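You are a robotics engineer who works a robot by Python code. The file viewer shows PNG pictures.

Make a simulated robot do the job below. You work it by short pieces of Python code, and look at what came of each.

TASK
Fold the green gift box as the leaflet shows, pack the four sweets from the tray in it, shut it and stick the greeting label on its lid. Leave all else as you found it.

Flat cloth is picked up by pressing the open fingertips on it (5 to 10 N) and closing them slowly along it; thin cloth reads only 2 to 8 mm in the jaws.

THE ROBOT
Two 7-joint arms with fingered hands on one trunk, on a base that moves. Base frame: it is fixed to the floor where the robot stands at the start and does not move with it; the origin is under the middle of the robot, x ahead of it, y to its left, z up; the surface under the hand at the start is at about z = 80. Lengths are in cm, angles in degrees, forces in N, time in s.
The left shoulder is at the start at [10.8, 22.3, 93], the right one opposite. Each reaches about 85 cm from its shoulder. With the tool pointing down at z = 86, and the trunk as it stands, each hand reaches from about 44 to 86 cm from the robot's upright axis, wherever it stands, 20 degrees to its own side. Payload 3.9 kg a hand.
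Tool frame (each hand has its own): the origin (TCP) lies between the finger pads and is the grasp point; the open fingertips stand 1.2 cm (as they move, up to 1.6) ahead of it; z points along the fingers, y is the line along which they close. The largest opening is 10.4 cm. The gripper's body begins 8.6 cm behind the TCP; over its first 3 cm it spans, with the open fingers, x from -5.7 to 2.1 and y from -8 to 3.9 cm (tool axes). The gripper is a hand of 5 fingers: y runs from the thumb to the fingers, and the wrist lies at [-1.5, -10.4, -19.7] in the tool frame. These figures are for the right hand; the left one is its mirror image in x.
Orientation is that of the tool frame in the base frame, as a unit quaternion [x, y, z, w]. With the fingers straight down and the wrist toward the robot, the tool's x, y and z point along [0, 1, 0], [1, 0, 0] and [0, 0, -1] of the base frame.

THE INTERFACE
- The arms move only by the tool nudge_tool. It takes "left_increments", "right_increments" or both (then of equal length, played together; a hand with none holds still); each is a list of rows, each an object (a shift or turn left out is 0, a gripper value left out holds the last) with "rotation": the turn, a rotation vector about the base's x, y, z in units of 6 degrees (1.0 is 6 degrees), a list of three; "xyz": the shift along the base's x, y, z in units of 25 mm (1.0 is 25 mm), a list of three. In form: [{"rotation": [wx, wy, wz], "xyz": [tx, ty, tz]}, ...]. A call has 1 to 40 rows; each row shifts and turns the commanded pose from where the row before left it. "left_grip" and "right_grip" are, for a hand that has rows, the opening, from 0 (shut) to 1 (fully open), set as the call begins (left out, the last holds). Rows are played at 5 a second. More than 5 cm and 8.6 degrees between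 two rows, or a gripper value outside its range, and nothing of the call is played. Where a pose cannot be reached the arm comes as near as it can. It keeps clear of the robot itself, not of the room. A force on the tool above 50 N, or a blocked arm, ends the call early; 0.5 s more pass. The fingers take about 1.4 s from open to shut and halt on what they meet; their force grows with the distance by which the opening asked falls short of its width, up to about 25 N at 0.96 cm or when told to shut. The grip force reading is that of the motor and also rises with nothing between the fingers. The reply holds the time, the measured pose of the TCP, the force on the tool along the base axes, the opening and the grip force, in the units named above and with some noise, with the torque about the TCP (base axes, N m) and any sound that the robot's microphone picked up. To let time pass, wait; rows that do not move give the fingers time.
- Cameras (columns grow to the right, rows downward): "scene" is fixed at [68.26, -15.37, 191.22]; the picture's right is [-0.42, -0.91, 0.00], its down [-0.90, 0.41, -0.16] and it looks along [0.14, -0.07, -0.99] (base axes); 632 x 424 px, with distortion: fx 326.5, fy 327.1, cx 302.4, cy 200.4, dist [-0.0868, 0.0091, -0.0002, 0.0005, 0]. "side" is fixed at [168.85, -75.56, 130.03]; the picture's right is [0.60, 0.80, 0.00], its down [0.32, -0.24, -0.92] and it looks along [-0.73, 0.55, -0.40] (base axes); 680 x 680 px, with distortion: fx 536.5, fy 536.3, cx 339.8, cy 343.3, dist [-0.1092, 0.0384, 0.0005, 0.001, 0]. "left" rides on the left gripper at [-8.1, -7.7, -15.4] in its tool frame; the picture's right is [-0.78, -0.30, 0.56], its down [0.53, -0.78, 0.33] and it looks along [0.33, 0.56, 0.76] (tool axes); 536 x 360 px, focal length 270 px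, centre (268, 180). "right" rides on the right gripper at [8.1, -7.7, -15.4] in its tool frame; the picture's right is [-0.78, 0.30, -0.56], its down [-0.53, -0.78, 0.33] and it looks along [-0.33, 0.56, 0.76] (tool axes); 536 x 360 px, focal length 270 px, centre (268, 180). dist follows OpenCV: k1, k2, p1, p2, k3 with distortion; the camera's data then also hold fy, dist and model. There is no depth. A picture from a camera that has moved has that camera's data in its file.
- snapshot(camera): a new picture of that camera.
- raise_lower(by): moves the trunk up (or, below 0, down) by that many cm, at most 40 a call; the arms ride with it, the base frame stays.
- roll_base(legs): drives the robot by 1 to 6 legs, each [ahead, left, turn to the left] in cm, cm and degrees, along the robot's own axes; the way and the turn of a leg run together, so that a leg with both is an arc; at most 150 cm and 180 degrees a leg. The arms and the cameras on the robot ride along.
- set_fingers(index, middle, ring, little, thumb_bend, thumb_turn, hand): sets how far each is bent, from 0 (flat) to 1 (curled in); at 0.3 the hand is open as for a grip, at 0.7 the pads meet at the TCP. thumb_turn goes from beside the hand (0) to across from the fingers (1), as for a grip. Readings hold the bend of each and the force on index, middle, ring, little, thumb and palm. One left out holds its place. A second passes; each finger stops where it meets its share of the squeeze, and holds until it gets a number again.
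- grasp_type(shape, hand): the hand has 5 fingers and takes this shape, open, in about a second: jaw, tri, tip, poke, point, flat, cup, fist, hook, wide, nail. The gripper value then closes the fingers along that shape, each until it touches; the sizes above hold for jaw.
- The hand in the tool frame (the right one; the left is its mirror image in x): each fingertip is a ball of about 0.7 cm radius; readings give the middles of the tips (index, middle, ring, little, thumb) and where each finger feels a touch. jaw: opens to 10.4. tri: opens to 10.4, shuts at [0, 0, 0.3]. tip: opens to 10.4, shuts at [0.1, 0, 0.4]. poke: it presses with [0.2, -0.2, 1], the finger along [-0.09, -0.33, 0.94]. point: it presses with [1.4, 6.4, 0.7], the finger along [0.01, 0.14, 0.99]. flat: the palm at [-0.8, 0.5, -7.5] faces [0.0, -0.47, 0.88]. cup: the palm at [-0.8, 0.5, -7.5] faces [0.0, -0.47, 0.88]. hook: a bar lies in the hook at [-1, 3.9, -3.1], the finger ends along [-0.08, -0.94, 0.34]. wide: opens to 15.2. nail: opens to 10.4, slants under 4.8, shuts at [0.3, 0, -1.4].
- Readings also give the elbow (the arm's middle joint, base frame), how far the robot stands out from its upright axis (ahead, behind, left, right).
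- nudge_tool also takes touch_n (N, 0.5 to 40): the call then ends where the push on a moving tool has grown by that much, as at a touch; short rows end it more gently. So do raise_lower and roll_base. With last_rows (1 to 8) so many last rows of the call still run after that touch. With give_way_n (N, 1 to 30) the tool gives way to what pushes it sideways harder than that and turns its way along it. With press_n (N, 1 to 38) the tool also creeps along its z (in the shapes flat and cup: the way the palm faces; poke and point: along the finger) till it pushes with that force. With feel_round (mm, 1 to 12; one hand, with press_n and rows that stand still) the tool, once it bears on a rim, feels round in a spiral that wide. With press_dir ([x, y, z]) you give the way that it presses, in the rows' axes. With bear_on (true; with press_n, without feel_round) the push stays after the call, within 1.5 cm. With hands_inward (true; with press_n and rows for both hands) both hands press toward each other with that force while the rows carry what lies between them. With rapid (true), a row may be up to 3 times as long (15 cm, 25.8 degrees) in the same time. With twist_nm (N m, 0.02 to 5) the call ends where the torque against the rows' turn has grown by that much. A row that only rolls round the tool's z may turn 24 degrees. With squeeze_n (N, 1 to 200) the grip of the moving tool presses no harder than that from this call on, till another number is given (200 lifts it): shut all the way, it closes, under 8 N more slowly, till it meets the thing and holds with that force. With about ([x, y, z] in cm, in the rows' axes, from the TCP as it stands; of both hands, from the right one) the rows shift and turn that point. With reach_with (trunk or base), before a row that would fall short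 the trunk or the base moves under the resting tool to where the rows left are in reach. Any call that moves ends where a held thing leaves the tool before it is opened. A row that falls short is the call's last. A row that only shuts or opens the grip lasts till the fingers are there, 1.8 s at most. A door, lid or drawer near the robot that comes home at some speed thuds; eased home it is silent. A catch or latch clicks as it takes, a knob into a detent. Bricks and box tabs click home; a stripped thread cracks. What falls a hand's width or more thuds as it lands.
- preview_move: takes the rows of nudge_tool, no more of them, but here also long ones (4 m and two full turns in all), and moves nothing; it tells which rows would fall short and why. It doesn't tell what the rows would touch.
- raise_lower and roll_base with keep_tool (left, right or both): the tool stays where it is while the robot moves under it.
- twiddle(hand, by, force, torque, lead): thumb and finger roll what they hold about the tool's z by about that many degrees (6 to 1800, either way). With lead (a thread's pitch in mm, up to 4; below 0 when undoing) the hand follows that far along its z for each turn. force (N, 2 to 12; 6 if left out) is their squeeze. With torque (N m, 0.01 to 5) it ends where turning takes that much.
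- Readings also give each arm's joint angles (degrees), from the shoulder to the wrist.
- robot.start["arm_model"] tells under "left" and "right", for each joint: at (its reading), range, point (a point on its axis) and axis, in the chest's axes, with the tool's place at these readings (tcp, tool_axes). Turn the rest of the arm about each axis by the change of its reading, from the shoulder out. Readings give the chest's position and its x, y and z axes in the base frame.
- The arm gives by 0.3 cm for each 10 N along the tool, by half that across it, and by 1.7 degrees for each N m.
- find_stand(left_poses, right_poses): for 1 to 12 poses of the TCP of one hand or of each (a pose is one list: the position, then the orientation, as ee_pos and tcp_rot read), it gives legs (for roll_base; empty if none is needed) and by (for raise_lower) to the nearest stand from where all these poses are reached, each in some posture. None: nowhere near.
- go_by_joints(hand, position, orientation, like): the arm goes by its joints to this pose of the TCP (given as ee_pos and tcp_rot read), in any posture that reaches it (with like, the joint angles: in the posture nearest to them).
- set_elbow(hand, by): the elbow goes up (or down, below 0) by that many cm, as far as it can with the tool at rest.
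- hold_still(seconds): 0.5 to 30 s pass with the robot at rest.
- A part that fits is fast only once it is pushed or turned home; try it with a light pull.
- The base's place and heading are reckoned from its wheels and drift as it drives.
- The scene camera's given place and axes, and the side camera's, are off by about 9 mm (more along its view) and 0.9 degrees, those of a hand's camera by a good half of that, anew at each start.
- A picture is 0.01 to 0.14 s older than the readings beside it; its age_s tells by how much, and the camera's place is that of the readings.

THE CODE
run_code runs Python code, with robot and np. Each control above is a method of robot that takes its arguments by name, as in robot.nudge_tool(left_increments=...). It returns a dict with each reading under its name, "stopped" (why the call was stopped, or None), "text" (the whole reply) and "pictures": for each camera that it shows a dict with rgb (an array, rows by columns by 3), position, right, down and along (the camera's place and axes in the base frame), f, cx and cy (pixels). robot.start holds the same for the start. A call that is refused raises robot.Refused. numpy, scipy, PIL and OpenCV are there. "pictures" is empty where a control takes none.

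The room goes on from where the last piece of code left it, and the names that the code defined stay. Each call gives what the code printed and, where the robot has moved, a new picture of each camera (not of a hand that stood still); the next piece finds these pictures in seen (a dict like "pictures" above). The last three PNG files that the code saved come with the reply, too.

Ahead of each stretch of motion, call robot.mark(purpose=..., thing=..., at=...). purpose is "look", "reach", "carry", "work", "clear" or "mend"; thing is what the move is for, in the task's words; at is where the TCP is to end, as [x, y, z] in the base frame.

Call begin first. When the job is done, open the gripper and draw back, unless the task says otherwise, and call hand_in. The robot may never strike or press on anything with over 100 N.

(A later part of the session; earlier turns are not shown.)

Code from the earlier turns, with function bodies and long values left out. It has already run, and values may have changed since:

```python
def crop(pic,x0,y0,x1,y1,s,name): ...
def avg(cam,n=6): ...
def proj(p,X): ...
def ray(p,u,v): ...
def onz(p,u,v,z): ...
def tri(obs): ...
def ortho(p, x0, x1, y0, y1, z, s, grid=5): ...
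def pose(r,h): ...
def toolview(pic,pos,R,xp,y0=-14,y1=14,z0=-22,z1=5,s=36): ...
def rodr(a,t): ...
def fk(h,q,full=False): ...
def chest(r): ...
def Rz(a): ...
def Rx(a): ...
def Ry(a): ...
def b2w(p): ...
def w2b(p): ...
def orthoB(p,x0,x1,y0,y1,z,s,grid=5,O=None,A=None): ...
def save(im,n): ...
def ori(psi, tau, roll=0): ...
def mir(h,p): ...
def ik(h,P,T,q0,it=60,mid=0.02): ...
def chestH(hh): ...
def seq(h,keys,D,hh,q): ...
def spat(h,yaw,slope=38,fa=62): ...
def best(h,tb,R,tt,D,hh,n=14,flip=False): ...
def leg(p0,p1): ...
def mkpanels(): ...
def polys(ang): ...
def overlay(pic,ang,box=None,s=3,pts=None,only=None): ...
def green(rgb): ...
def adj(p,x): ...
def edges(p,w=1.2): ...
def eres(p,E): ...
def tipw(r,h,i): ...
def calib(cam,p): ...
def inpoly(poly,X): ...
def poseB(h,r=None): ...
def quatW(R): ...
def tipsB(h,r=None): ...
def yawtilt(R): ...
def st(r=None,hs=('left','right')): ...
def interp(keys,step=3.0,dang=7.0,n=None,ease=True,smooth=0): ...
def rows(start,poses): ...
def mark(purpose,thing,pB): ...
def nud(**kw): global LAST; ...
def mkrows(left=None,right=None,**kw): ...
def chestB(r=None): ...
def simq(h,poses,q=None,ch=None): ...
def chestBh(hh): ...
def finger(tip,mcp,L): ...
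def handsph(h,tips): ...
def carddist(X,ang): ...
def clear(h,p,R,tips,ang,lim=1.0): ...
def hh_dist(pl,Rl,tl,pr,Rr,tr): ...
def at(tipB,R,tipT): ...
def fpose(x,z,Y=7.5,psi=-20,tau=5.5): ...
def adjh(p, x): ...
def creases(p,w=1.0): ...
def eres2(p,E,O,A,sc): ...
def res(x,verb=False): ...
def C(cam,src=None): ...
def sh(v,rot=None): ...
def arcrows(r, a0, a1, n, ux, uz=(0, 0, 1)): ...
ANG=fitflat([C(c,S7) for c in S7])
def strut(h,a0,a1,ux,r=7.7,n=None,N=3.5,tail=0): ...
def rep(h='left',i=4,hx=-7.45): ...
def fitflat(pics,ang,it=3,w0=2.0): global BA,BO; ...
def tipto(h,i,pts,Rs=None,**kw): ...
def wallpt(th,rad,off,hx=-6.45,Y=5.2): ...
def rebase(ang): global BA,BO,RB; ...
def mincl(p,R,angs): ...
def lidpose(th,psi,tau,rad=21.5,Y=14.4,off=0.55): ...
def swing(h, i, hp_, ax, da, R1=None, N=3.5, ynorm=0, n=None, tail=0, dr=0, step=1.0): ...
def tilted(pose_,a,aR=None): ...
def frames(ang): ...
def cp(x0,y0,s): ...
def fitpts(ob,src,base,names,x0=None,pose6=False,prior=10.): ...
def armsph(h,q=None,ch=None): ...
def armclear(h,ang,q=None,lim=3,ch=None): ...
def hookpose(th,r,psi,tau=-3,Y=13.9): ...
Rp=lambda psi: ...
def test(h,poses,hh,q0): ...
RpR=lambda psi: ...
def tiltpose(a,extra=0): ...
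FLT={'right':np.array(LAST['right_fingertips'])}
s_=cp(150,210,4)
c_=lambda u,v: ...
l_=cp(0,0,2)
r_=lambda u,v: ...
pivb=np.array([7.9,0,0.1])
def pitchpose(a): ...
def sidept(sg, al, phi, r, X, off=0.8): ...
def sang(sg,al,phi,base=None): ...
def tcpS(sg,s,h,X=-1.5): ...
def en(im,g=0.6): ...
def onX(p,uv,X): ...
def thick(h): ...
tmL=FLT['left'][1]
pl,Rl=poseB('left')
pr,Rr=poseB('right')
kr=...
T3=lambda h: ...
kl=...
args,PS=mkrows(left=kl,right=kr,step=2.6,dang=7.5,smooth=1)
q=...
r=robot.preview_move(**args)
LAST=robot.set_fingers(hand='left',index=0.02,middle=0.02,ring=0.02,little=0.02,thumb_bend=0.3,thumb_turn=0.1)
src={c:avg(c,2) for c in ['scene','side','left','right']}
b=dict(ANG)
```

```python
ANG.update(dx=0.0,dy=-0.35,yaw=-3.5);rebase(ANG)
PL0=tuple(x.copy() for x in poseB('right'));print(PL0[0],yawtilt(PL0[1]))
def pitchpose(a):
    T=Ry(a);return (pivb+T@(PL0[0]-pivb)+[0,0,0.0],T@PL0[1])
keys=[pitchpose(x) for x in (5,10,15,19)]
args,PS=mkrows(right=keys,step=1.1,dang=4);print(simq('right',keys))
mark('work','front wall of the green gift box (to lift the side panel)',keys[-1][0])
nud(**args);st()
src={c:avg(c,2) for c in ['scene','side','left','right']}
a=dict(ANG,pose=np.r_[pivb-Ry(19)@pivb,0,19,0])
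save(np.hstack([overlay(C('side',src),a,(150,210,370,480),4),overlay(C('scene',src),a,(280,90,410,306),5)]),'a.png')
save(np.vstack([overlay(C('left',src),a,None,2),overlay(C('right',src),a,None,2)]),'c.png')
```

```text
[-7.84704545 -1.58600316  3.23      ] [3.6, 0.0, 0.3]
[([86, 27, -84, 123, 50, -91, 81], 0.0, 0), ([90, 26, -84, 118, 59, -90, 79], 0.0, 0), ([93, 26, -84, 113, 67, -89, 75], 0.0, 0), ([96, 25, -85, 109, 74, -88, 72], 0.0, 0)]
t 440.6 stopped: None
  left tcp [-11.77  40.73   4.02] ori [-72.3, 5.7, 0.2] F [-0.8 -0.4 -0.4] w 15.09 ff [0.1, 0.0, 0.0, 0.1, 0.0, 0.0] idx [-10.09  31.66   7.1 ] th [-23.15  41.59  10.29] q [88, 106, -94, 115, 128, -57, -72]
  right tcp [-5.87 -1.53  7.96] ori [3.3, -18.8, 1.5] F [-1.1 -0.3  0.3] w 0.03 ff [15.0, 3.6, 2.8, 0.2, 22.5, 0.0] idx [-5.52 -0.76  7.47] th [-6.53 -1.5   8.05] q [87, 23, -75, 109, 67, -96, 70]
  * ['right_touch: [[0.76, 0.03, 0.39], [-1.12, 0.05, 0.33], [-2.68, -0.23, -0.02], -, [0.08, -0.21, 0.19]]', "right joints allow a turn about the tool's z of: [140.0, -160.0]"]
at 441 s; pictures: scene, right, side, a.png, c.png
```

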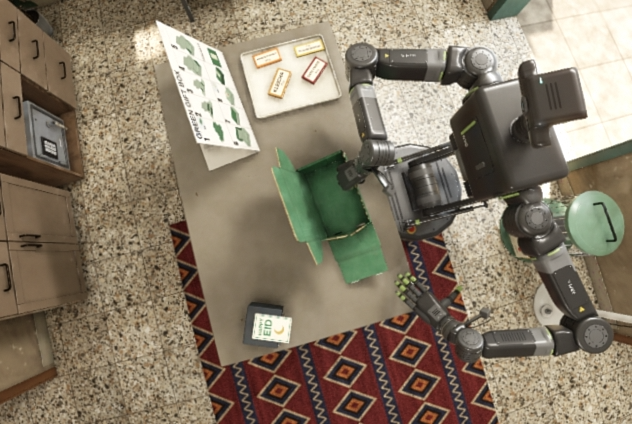

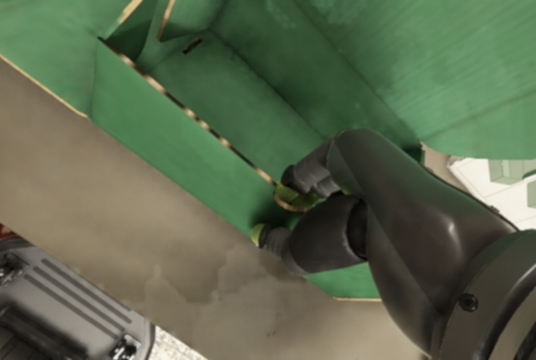

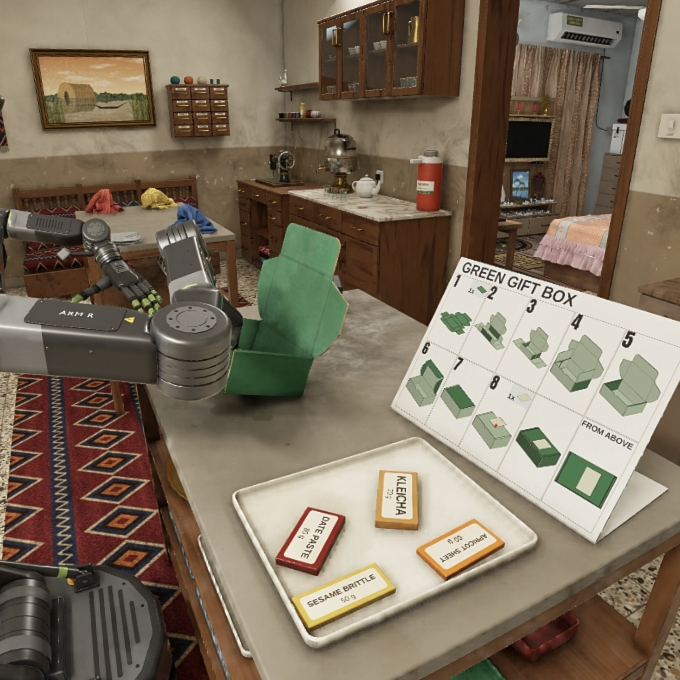

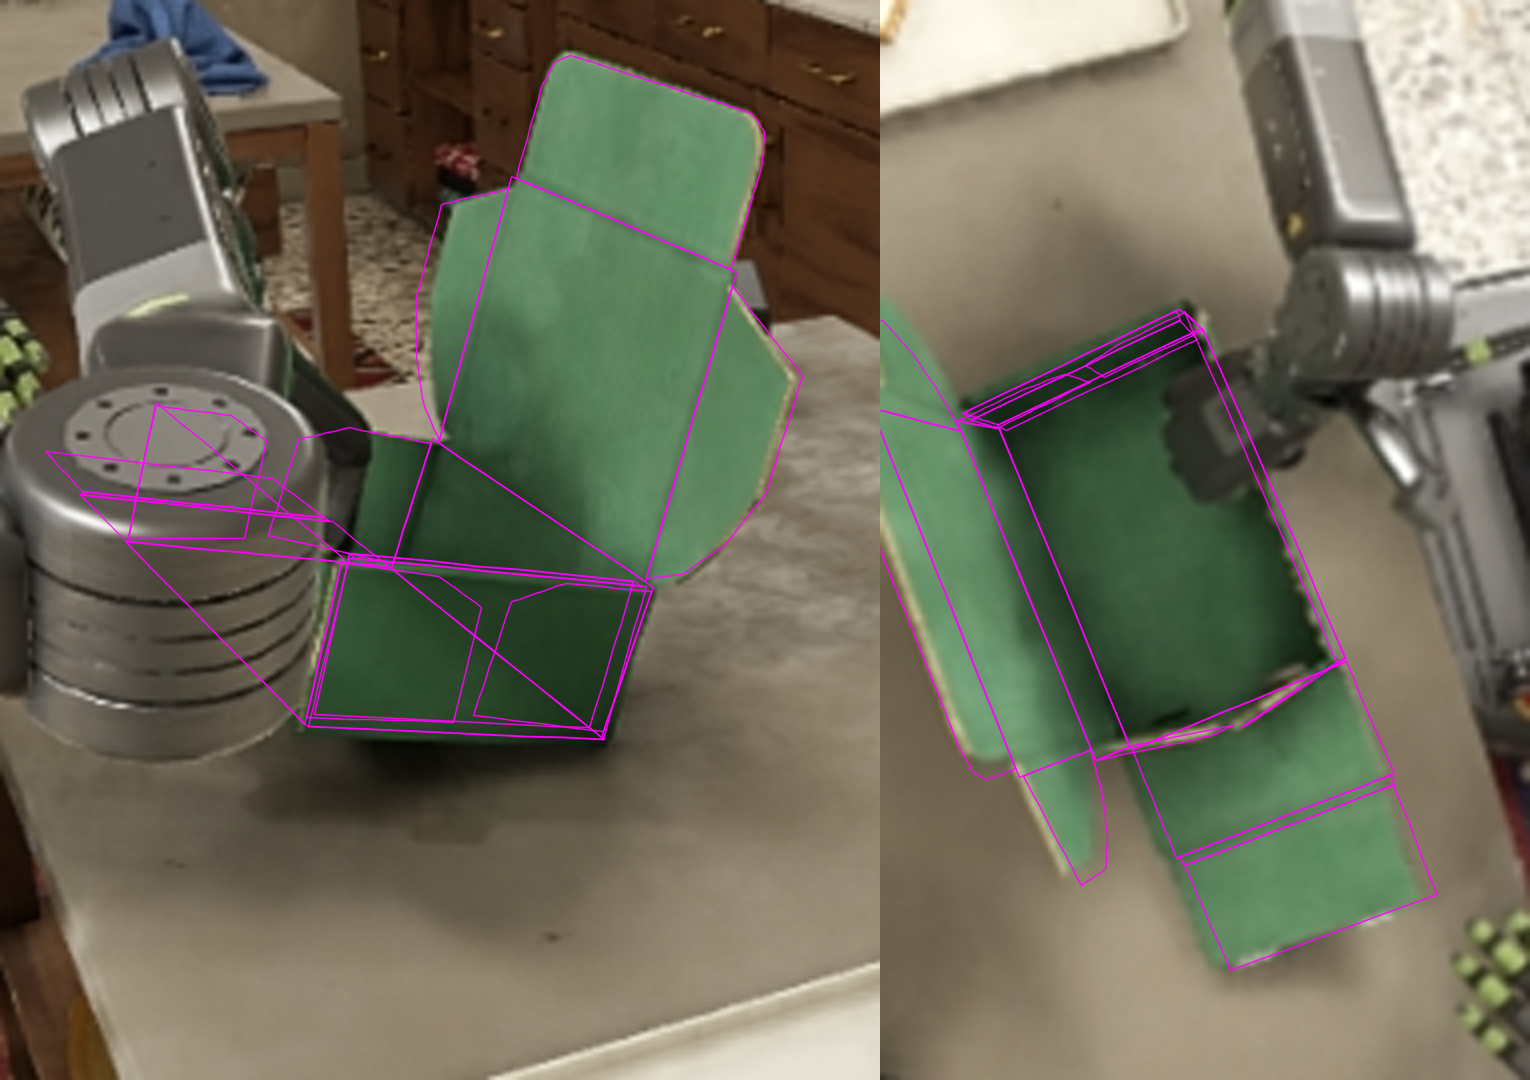

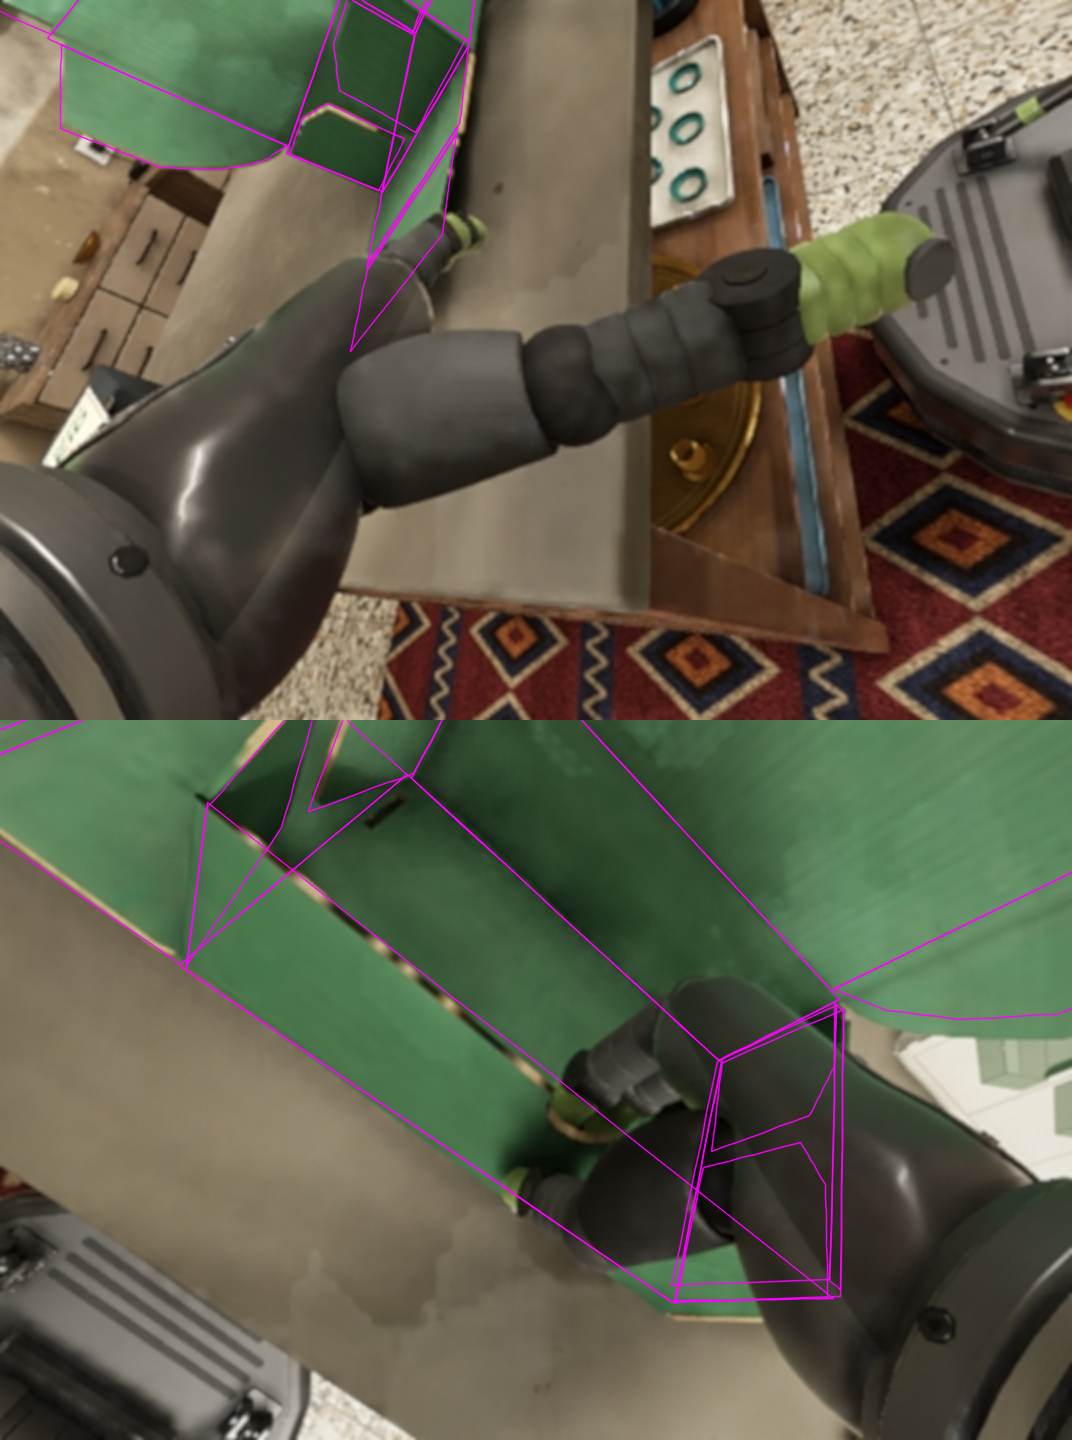

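```python
FLT['left']=np.array(LAST['left_fingertips']);tmL=FLT['left'][1]
a['pose'][5]=-1.2
ks=[at([-7.3,30.0,3.6],ori(-70,10),tmL),at([-5.8,27.3,1.8],ori(-68,13),tmL),at([-4.0,23.7,1.35],ori(-66,14),tmL)]
args,PS=mkrows(left=ks,smooth=1,step=2.0)
for (p,R),q in zip(PS['left'],simq('left',PS['left'])):
    print(np.round(p+R@tmL,1),q,[c for c in clear('left',p,R,FLT['left'],a,0.4) if c[:2]!='th'],armclear('left',a,q[0],lim=4))
mark('reach','left side wall of the green gift box',ks[-1][0])
nud(**args);st(hs=['left'])
if LAST['stopped'] is None and max(LAST['left_finger forces'])<2:
    keys=[pitchpose(12),pitchpose(5),pitchpose(0.0)]
    args,PS=mkrows(right=keys,step=1.2,dang=4)
    mark('work','front wall of the green gift box (to hold it)',keys[-1][0])
    nud(**args)
    nud(right_increments=[{}]*3,press_n=16,press_dir=[0,0,-1],bear_on=True);st()
src={c:avg(c,2) for c in ['scene','side','left','right']}
a=dict(ANG,yaw=-2,sideL=10,spL=6,inL=6)
save(np.hstack([overlay(C('side',src),a,(150,210,370,480),4),overlay(C('scene',src),a,(280,90,410,306),5)]),'a.png')
save(np.vstack([overlay(C('left',src),a,None,2),overlay(C('right',src),a,None,2)]),'c.png')
```

```text
[-7.6 31.   5.9] ([88, 105, -95, 116, 128, -55, -71], 0.0, 0) [] []
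[-7.4 30.5  4.8] ([87, 105, -98, 115, 130, -51, -74], 0.0, 0) [] []
[-7.1 29.7  3.6] ([86, 104, -101, 115, 132, -46, -77], 0.0, 0) [] []
[-6.6 28.7  2.7] ([85, 102, -103, 116, 134, -42, -79], 0.0, 0) [] []
[-5.9 27.4  2.1] ([84, 100, -104, 116, 136, -38, -80], 0.0, 0) [] []
[-5.1 26.   1.7] ([82, 98, -103, 117, 135, -34, -78], 0.0, 0) [] []
[-4.5 24.7  1.5] ([80, 96, -102, 118, 134, -31, -76], 0.0, 0) ['mid1/inL 0.3', 'mid2/inL 0.4', 'ring2/inL 0.3'] []
[-4.  23.7  1.3] ([77, 94, -100, 118, 133, -29, -73], 0.0, 0) ['lit2/inL 0.2', 'lit3/inL -0.1', 'mid1/inL -0.1', 'mid2/inL 0.1', 'ring1/inL 0.1', 'ring2/inL -0.1'] []
t 443.3 stopped: None
  left tcp [-8.94 32.25 -2.74] ori [-66.4, 14.3, -0.1] F [ 0.7 -0.7 -0.5] w 15.09 ff [0.0, 0.1, 0.1, 0.1, 0.0, 0.0] idx [-6.55 23.93  1.69] th [-20.69  32.77   2.86] q [84, 95, -107, 118, 134, -29, -76]
  * ['right_touch: [[0.59, 0.18, 0.42], [-1.04, -0.03, 0.4], [-2.73, -0.21, 0.01], -, [0.05, -0.17, 0.21]]', "left joints allow a turn about the tool's z of: [170.0, -10.0]"]
t 446.2 stopped: None
  left tcp [-9.2  32.42 -2.8 ] ori [-66.5, 14.0, 0.0] F [-1.5 -0.5 -0.3] w 15.09 ff [0.0, 1.0, 0.0, 0.0, 0.0, 0.1] idx [-6.83 24.07  1.59] th [-20.94  32.93   2.81] q [84, 95, -107, 117, 134, -29, -76]
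  right tcp [-7.97 -1.28  3.17] ori [3.3, -0.0, 0.1] F [-2.4 -1.7 14. ] w 0.03 ff [19.9, 3.1, 1.9, 0.1, 25.9, 0.2] idx [-7.34 -0.51  2.73] th [-8.66 -1.22  3.  ] q [81, 26, -86, 126, 40, -93, 84]
  * ['left_mean force: [-0.21, -0.49, -0.56]', 'left_touch: [-, [1.29, 8.9, -4.73], -, -, -]', 'right_mean force: [0.48, -1.1, 9.49]', 'right_still pressing with: 16', 'right_touch: [[0.68, 0.13, 0.37], [-0.96, -0.18, 0.32], [-2.6, -0.24, -0.17], -, [0.03, -0.24, 0.26]]', "right joints allow a turn about the tool's z of: [90.0, -240.0]"]
at 446 s; pictures: scene, right, left, side, a.png, c.png
```

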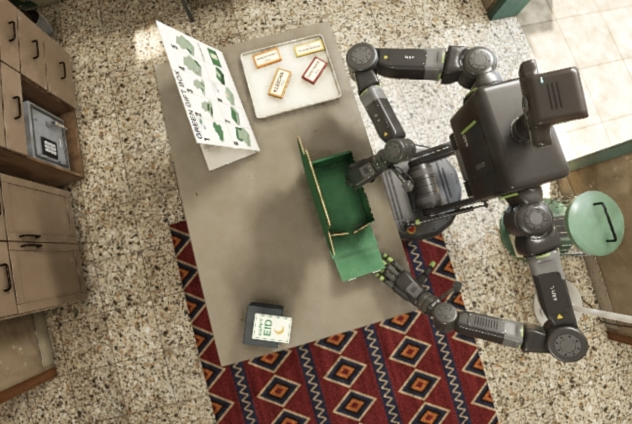

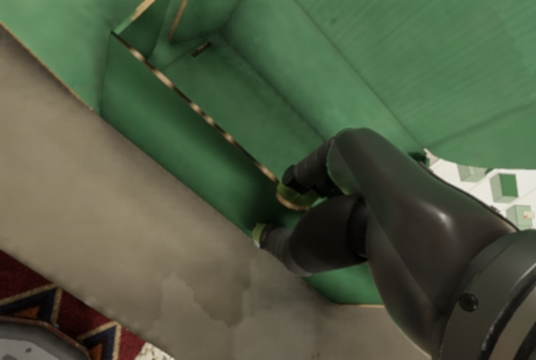

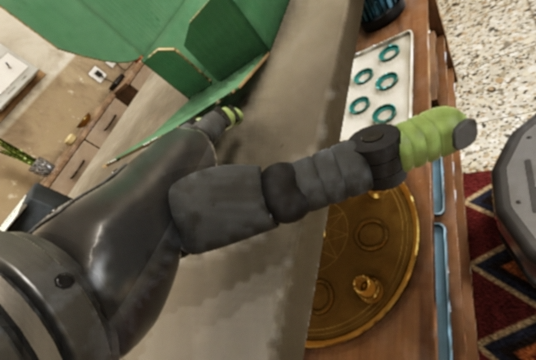

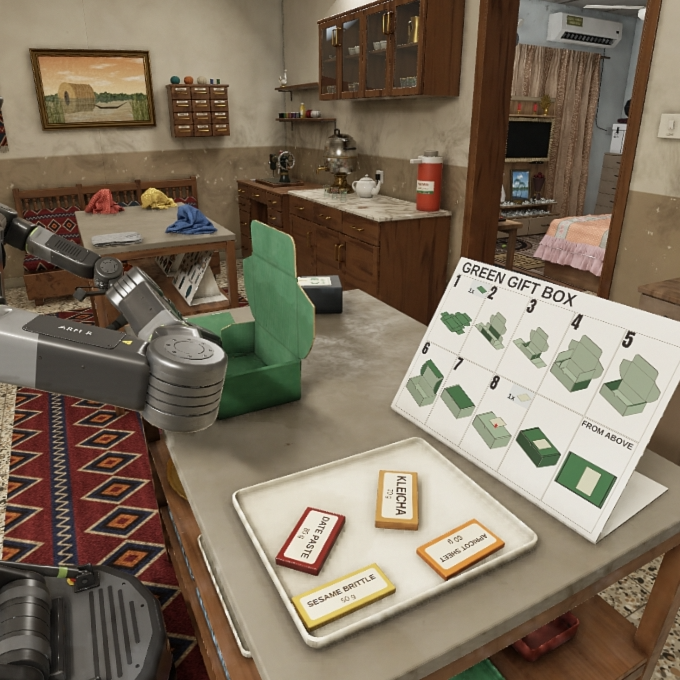

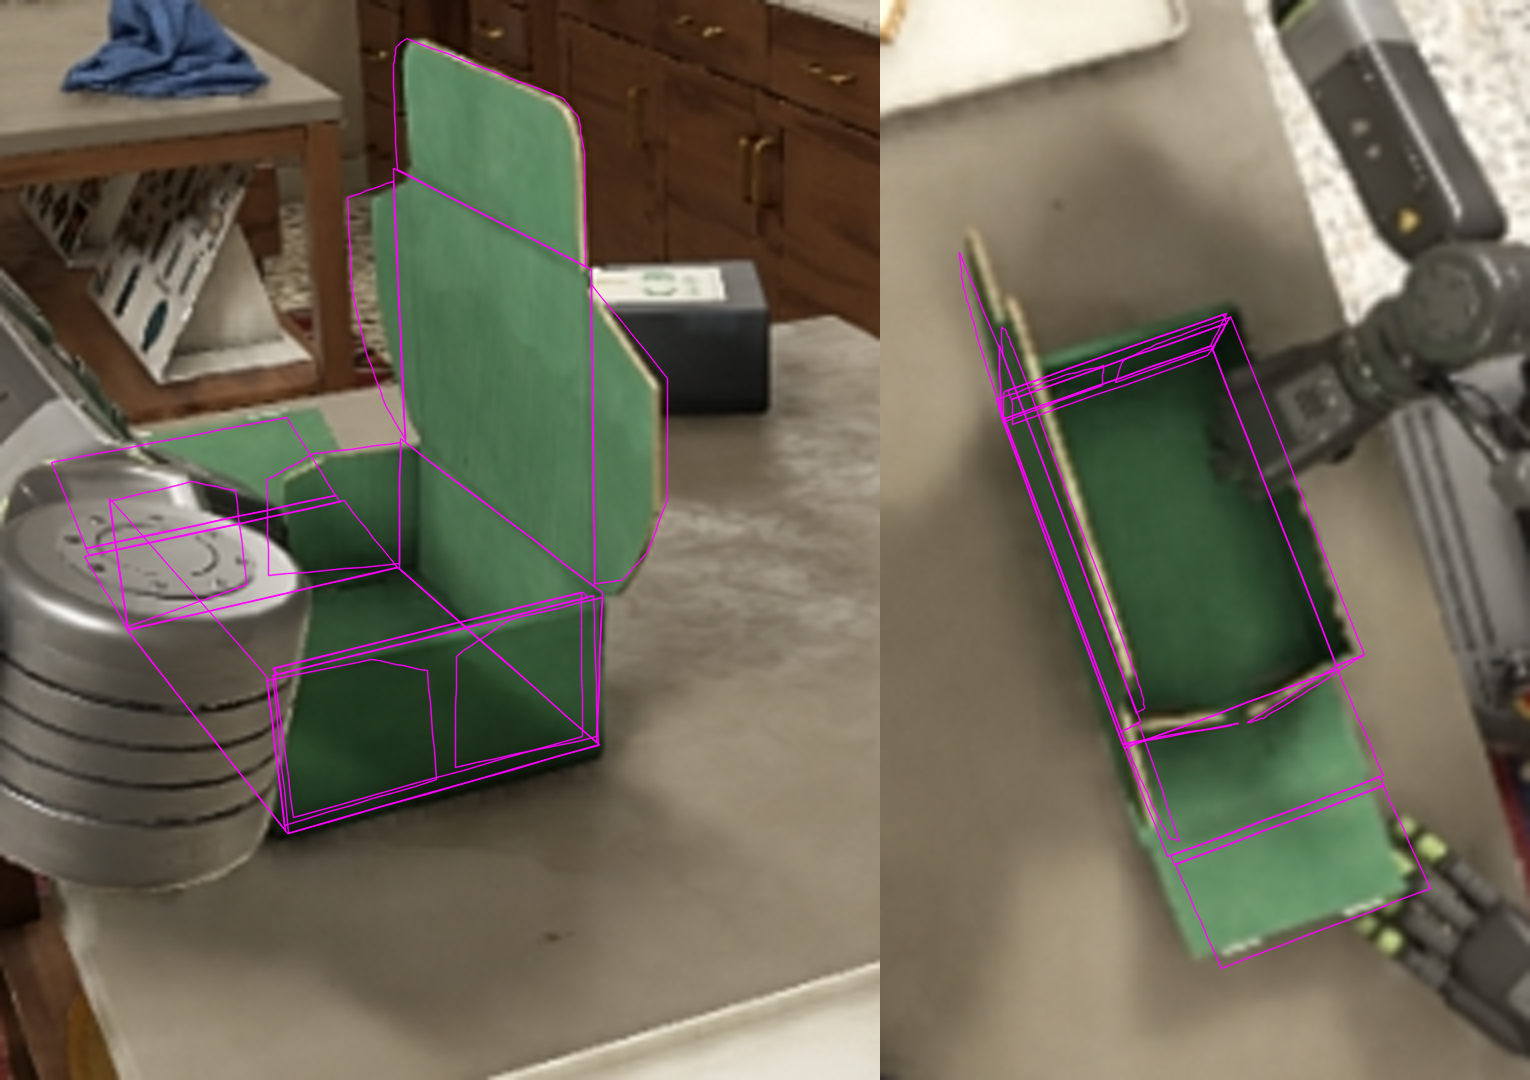

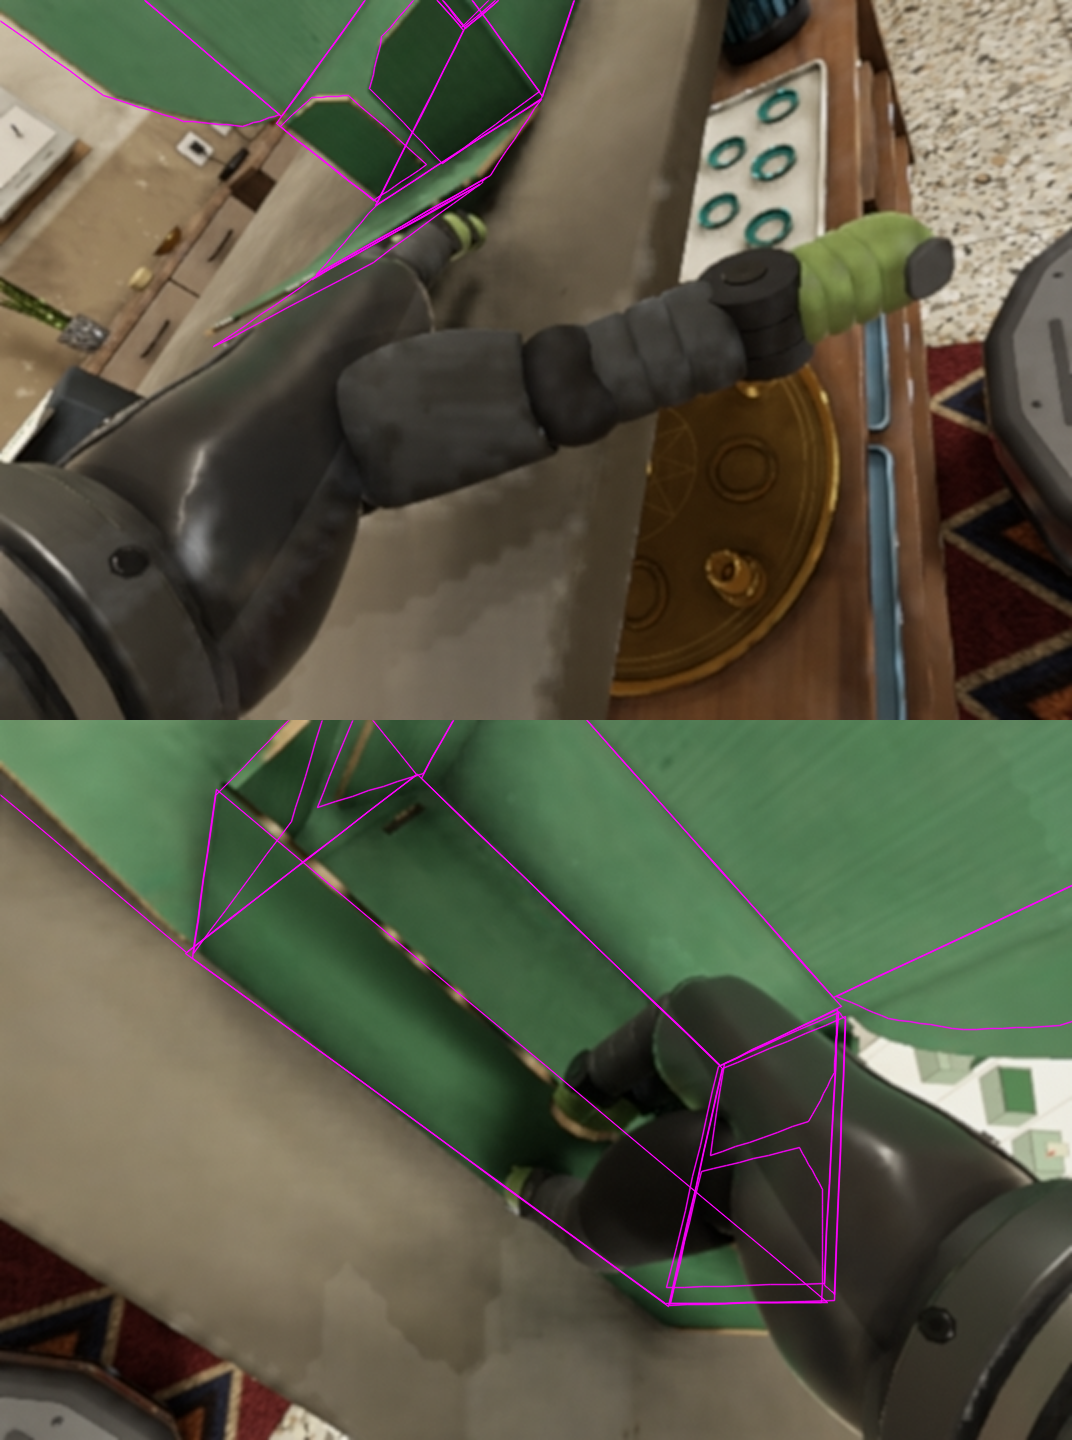

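```python
ob=[('side','inL',(7.25,28),s_(319,409)),('side','base',(7.8,-12.05),s_(603,752)),('side','base',(7.8,12.05),s_(416,568)),('side','dustR',(27.75,-17.85),s_(657,385)),('side','dustR',(30.1,-11.05),s_(590,288)),('side','dustL',(27.75,17.85),s_(373,197)),('side','back',(15.55,-11.8),s_(604,601)),('side','back',(15.55,11.8),s_(416,443)),('side','ebL',(13.7,19.15),s_(285,481)),
('scene','inL',(7.25,28),c_(1198,958)),('scene','inL',(-7.25,28),c_(1405,892)),('scene','front',(-15.5,11.8),c_(1356,652)),('scene','dustL',(27.75,17.85),c_(1150,826)),('scene','dustR',(27.75,-17.85),c_(972,231)),('scene','front',(-15.5,-11.8),c_(1239,309)),('scene','ebL',(13.7,19.15),c_(1224,717)),('scene','efL',(-13.7,19.15),c_(1248,712)),
('left','base',(-7.8,12.05),l_(538,97)),('left','base',(7.8,12.05),l_(379,198)),('left','back',(15.55,11.8),l_(282,124)),('left','inL',(7.25,28),l_(213,328)),('left','sideL',(-7.75,19.85),l_(487,171)),
('right','base',(-7.8,12.05),r_(200,950)),('right','front',(-15.5,11.8),r_(221,785)),('right','base',(-7.8,-12.05),r_(672,1326)),('right','base',(5.45,11.5),r_(421,807)),('right','base',(2.75,11.5),r_(387,830))]
a=fitpts(ob,src,dict(ANG,sideL=12,spL=6,inL=6,yaw=-4),['dx','dy','yaw','front','back','lid','sideL','spL','inL','ebL','efL'],prior=10)
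ANG.update({k:a[k] for k in ['dx','dy','yaw','front','back','lid','ebL','efL']});rebase(ANG)
print(tipsB('left').round(1),yawtilt(poseB('left')[1]),poseB('right')[0],yawtilt(poseB('right')[1]))
plan=[(16,14,3.6,-5.2,-63,14),(26,16,3.4,-4.5,-64,14),(38,16,3.4,-3.8,-66,13),(50,14,3.6,-3.2,-68,12),(62,14,3.8,-2.6,-70,11),(74,14,4.0,-2,-73,10),(84,14,4.3,-1.5,-75,9),(90,20,4.6,-1,-77,7),(90,35,5,-0.7,-79,5),(90,48,5.2,-0.5,-80,4)]
PS=[at(sidept(1,al,ph,r,X),ori(psi,tau),tmL) for al,ph,r,X,psi,tau in plan]
TRp=np.array(LAST['right_fingertips'])
for pl_,(p,R),q in zip(plan,PS,simq('left',PS)):
    A_=sang(1,*pl_[:2]);print(pl_[:2],np.round(p+R@tmL,1),q,clear('left',p,R,FLT['left'],A_,0.0),armclear('left',A_,q[0]),hh_dist(p,R,FLT['left'],*poseB('right'),TRp))
```

```text
rms 1.39 {'dx': np.float64(-0.2), 'dy': np.float64(-0.5), 'yaw': np.float64(-4.9), 'front': np.float64(87.0), 'back': np.float64(83.9), 'lid': np.float64(5.3), 'sideL': np.float64(9.7), 'spL': np.float64(7.3), 'inL': np.float64(8.7), 'ebL': np.float64(81.2), 'efL': np.float64(78.9)} []
[[ -8.7  24.    1.6]
 [ -6.1  24.1   1.5]
 [ -4.7  25.9   1.7]
 [ -3.9  28.8   2.7]
 [-23.5  31.6   2.8]] [-61.6, 14.0, 0.0] [-7.65031072 -1.3960675   3.17      ] [8.2, -0.0, 0.1]
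(16, 14) [-5.2 23.7  3.6] ([83, 94, -100, 117, 131, -34, -70], 0.0, 0) ['idx2/inL -0.0', 'idx3/inL -0.2', 'mid2/inL -0.2', 'mid3/inL -0.1'] [] (22.3, 'mid3', 'idx1')
(26, 16) [-4.5 22.7  5.6] ([83, 93, -96, 118, 129, -37, -65], 0.0, 0) ['idx2/inL -0.4', 'idx3/inL -0.3', 'mid3/inL -0.0'] [] (20.9, 'idx2', 'cam')
(38, 16) [-3.8 21.3  7.7] ([83, 91, -90, 118, 125, -41, -58], 0.0, 0) ['idx2/inL -0.0', 'idx3/inL -0.1', 'mid3/inL -0.0'] [] (19.2, 'idx2', 'cam')
(50, 14) [-3.2 19.7  9.5] ([84, 88, -86, 118, 123, -45, -53], 0.0, 0) ['mid3/inL -0.0'] [] (17.6, 'idx2', 'cam')
(62, 14) [-2.6 17.6 11.1] ([84, 84, -82, 117, 120, -49, -47], 0.0, 0) ['mid3/inL -0.0'] [] (15.8, 'mid3', 'palm')
(74, 14) [-2.  15.2 12.2] ([85, 79, -79, 116, 118, -52, -44], 0.0, 0) ['mid3/inL -0.0'] [] (13.6, 'mid3', 'palm')
(84, 14) [-1.5 13.  12.9] ([85, 74, -77, 115, 115, -55, -40], 0.0, 0) ['mid3/inL -0.0'] [] (11.6, 'mid3', 'palm')
(90, 20) [-1.  11.1 13.2] ([86, 70, -75, 113, 113, -58, -37], 0.0, 0) ['mid3/inL -0.0'] [] (10.0, 'idx3', 'palm')
(90, 35) [-0.7  9.6 13.1] ([86, 66, -74, 111, 111, -62, -36], 0.0, 0) ['mid3/inL -0.0'] [] (8.6, 'idx3', 'palm')
(90, 48) [-0.5  8.5 12.6] ([86, 63, -74, 110, 109, -63, -34], 0.0, 0) ['mid3/inL -0.0'] [] (7.5, 'idx3', 'palm')
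at 446 s; pictures: none, as the robot has not moved
```

```python
mark('work','left side wall of the green gift box',PS[-1][0])
nud(left_increments=rows(poseB('left'),PS));st(hs=['left'])
ok=LAST['stopped'] is None and 0.8<max(LAST['left_finger forces'])<4
if ok:
    p,R=poseB('left');tj=np.array([1.1,4.2,0.45])
    p1,R1=at(sidept(1,90,48,5.0,-0.3),ori(-81,3),tj);d=p1-p
    PS=[(p+np.array([d[0]*f,d[1]*f,d[2]*g]),R1) for f,g in [(0.1,0.5),(0.28,0.9),(0.47,1),(0.66,1),(0.84,1),(1,1)]]
    mark('work','inner panel of the left side wall',p1)
    nud(left_increments=rows((p,R),PS),left_grip=0.47);st(hs=['left']);print(tipsB('left').round(1))
src={c:avg(c,1) for c in ['left','right']}
a=sang(1,90,48)
save(np.vstack([overlay(C('left',src),a,None,2),overlay(C('right',src),a,None,2)]),'c.png')
```

```text
t 449.0 stopped: None
  left tcp [-2.87 18.23 10.73] ori [-79.5, 4.3, 0.0] F [1.8 1.2 2.9] w 15.08 ff [0.1, 2.4, 0.1, 0.0, 0.0, 0.0] idx [-2.22  8.99 13.61] th [-14.01  20.36  17.14] q [103, 64, -95, 110, 116, -54, -38]
  * ['left_touch: [-, [0.41, 10.77, -1.22], -, -, -]', 'right_still pressing with: 16', 'right_touch: [[0.81, 0.1, 0.55], [-0.89, -0.06, 0.28], [-2.55, -0.38, 0.02], -, [0.13, -0.17, 0.26]]', "left joints allow a turn about the tool's z of: [160.0, -180.0]"]
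t 450.9 stopped: None
  left tcp [-2.23 12.66 12.6 ] ori [-81.2, 2.8, -0.0] F [-0.1  2.6  0.4] w 7.21 ff [2.6, 0.0, 0.0, 0.1, 0.0, 0.0] idx [-2.25  8.7  12.25] th [-2.89 17.   12.1 ] q [108, 54, -97, 108, 115, -54, -31]
  * ['left_touch: [[-1.01, 4.21, 1.25], -, -, -, -]', 'right_still pressing with: 16', 'right_touch: [[0.74, 0.35, 0.44], [-0.93, -0.2, 0.25], [-2.64, -0.39, -0.04], -, [0.12, -0.22, 0.23]]', "left joints allow a turn about the tool's z of: [160.0, -180.0]"]
[[-2.3  8.7 12.2]
 [-0.4  8.5 12.4]
 [ 1.2  8.8 12.8]
 [ 2.6  9.  14.2]
 [-2.9 17.  12.1]]
at 451 s; pictures: scene, left, side, c.png
```

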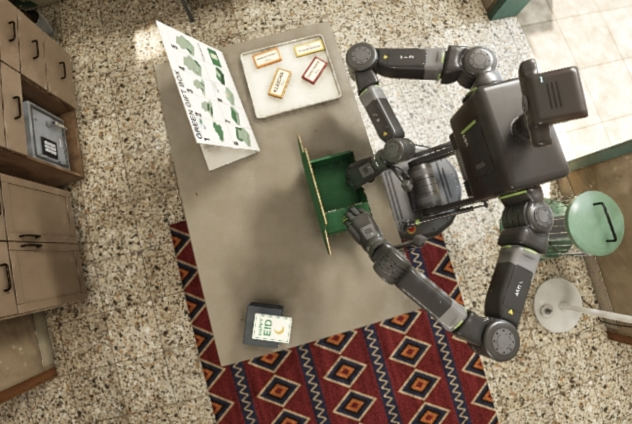

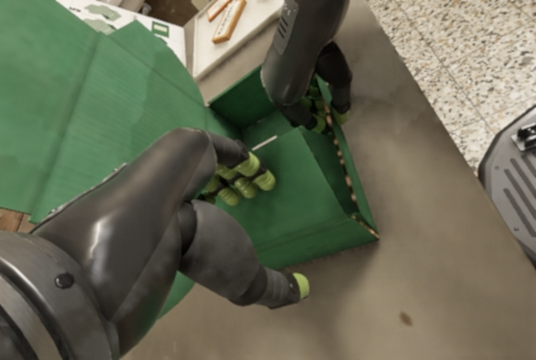

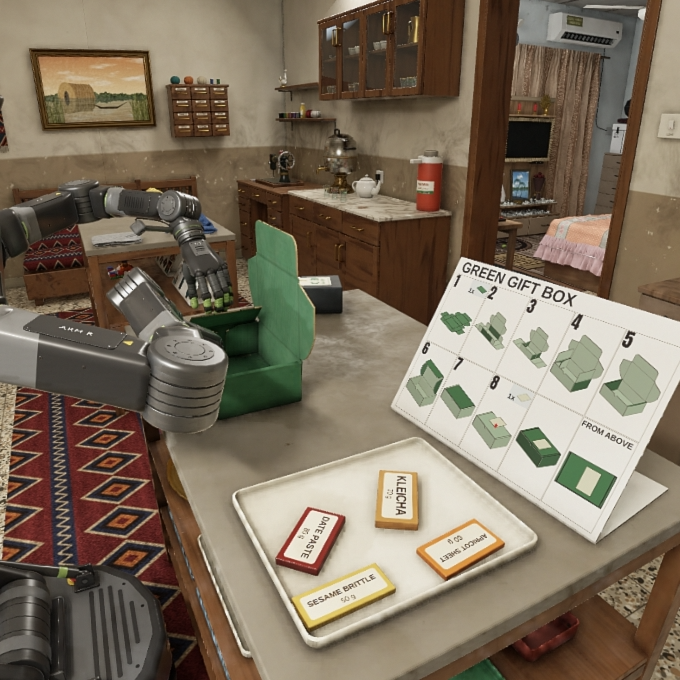

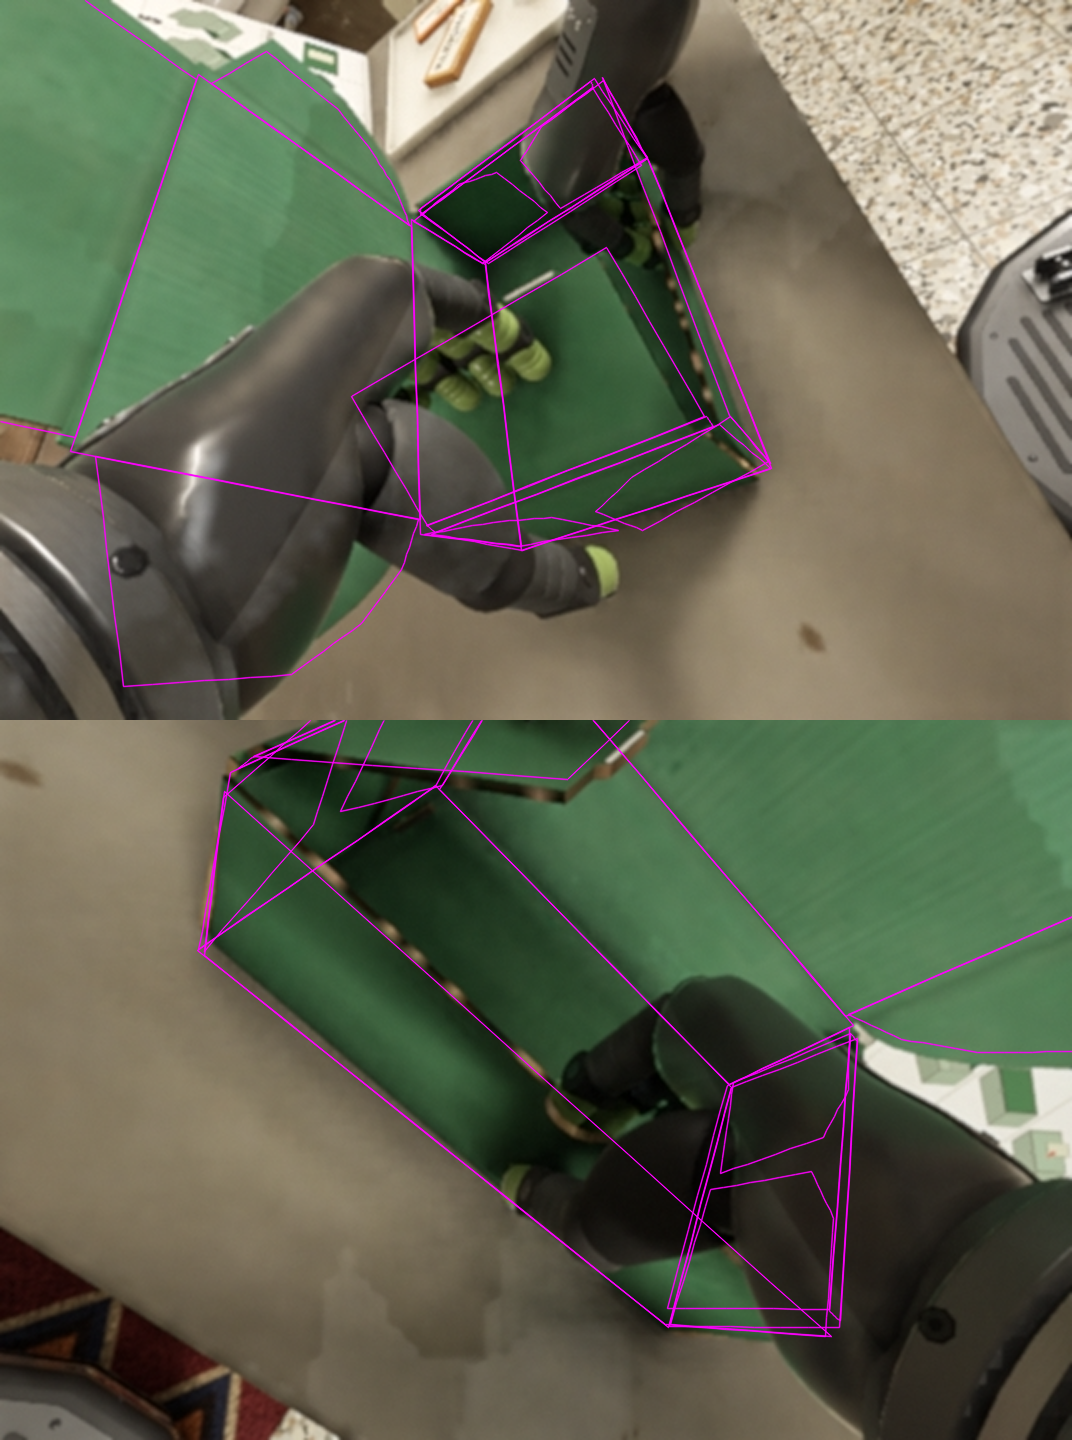

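```python
ti_=np.array(LAST['left_fingertips'][0])
PS=[at(sidept(1,90,ph,r,-1.5),ori(-psi,tau),ti_) for ph,r,psi,tau in [(62,5.1,82,3),(74,5.3,83,3),(85,5.4,84,4),(95,5.4,84,5),(104,5.4,84,6),(112,5.4,84,7)]]
mark('work','inner panel of the left side wall',tcpS(1,0.3,3.0))
nud(left_increments=rows(poseB('left'),PS),touch_n=7);st(hs=['left']);print(tipsB('left').round(1))
if LAST['stopped'] is None and max(LAST['left_finger forces'])<4:
    PS=[(tcpS(1,2.0,6.2),ori(-84,5)),(tcpS(1,2.0,5.3),ori(-85,3)),(tcpS(1,2.0,4.4),ori(-86,1))]
    nud(left_increments=rows(poseB('left'),PS),left_grip=4.8/15.2,squeeze_n=12);st(hs=['left']);print(tipsB('left').round(1))
    if max(LAST['left_finger forces'])<7:
        PS=[(tcpS(1,1.4,3.7),ori(-87,0)),(tcpS(1,1.0,3.1),ori(-87,0))]
        nud(left_increments=rows(poseB('left'),PS)+[{}],left_grip=2.7/15.2);st();print(tipsB('left').round(1))
src={c:avg(c,2) for c in ['left','right']}
a=sang(1,90,150)
save(np.vstack([overlay(C('left',src),a,None,2),overlay(C('right',src),None,None,2)]),'c.png')
```

```text
t 454.3 stopped: None
  left tcp [-1.46 10.06  7.1 ] ori [-84.0, 7.2, 0.1] F [-0.2  0.2  1.2] w 7.34 ff [0.0, 1.5, 0.0, 0.0, 0.0, 0.0] idx [-1.69  5.73  7.19] th [-1.89 14.37  6.26] q [98, 51, -96, 105, 114, -46, -38]
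  * ['left_touch: [-, [1.62, 4.36, 1.23], -, -, -]', 'right_still pressing with: 16', 'right_touch: [[0.77, 0.24, 0.52], [-0.97, -0.1, 0.3], [-2.58, -0.39, 0.01], -, [0.07, -0.23, 0.2]]', "left joints allow a turn about the tool's z of: [150.0, -180.0]"]
[[-1.7  5.7  7.2]
 [ 0.1  5.8  7.2]
 [ 1.8  6.1  7.7]
 [ 3.2  6.3  9. ]
 [-1.9 14.4  6.3]]
t 455.3 stopped: None
  left tcp [-1.3  10.01  4.21] ori [-86.3, 1.1, -0.0] F [-1.2 -1.7  0.6] w 5.03 ff [0.9, 0.2, 0.5, 0.0, 0.8, 0.0] idx [-1.74  6.85  3.85] th [-1.51 13.18  3.83] q [97, 47, -99, 103, 110, -49, -37]
  * ['left_touch: [[-0.47, 2.74, 0.81], -, [2.8, 2.69, 0.38], -, [-0.1, -2.34, 0.38]]', 'right_still pressing with: 16', 'right_touch: [[0.78, 0.19, 0.41], [-0.86, -0.13, 0.24], [-2.63, -0.42, 0.0], -, [0.17, -0.17, 0.27]]', "left joints allow a turn about the tool's z of: [150.0, -180.0]"]
[[-1.7  6.8  3.8]
 [ 0.   6.7  3.9]
 [ 1.6  7.   4.3]
 [ 3.2  7.2  5.4]
 [-1.5 13.2  3.8]]
t 456.8 stopped: None
  left tcp [-1.73 11.12  3.08] ori [-86.6, -0.2, -0.0] F [ 1.3  1.8 -0.2] w 2.88 ff [3.4, 1.3, 0.0, 0.1, 6.8, 0.1] idx [-2.24  9.38  2.85] th [-1.85 12.98  2.86] q [96, 48, -99, 103, 109, -49, -38]
  right tcp [-7.54 -1.53  3.08] ori [8.2, -0.0, 0.1] F [ 3.6 -1.6 10.8] w 0.03 ff [18.4, 5.8, 2.2, 0.1, 23.2, 0.0] idx [-6.98 -0.71  2.64] th [-8.11 -1.35  2.9 ] q [81, 27, -86, 126, 39, -92, 84]
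  * ['left_touch: [[-0.6, 1.45, 0.56], [1.18, 1.49, 0.43], -, -, [-0.1, -1.35, 0.18]]', 'right_still pressing with: 16', 'right_touch: [[0.84, 0.27, 0.52], [-0.89, 0.02, 0.27], [-2.62, -0.36, 0.01], -, [0.1, -0.21, 0.2]]', "left joints allow a turn about the tool's z of: [150.0, -180.0]"]
[[-2.2  9.4  2.8]
 [-0.5  9.1  2.7]
 [ 1.1  8.8  3.1]
 [ 2.6  9.3  4.3]
 [-1.8 13.   2.9]]
at 457 s; pictures: scene, left, side, c.png
```

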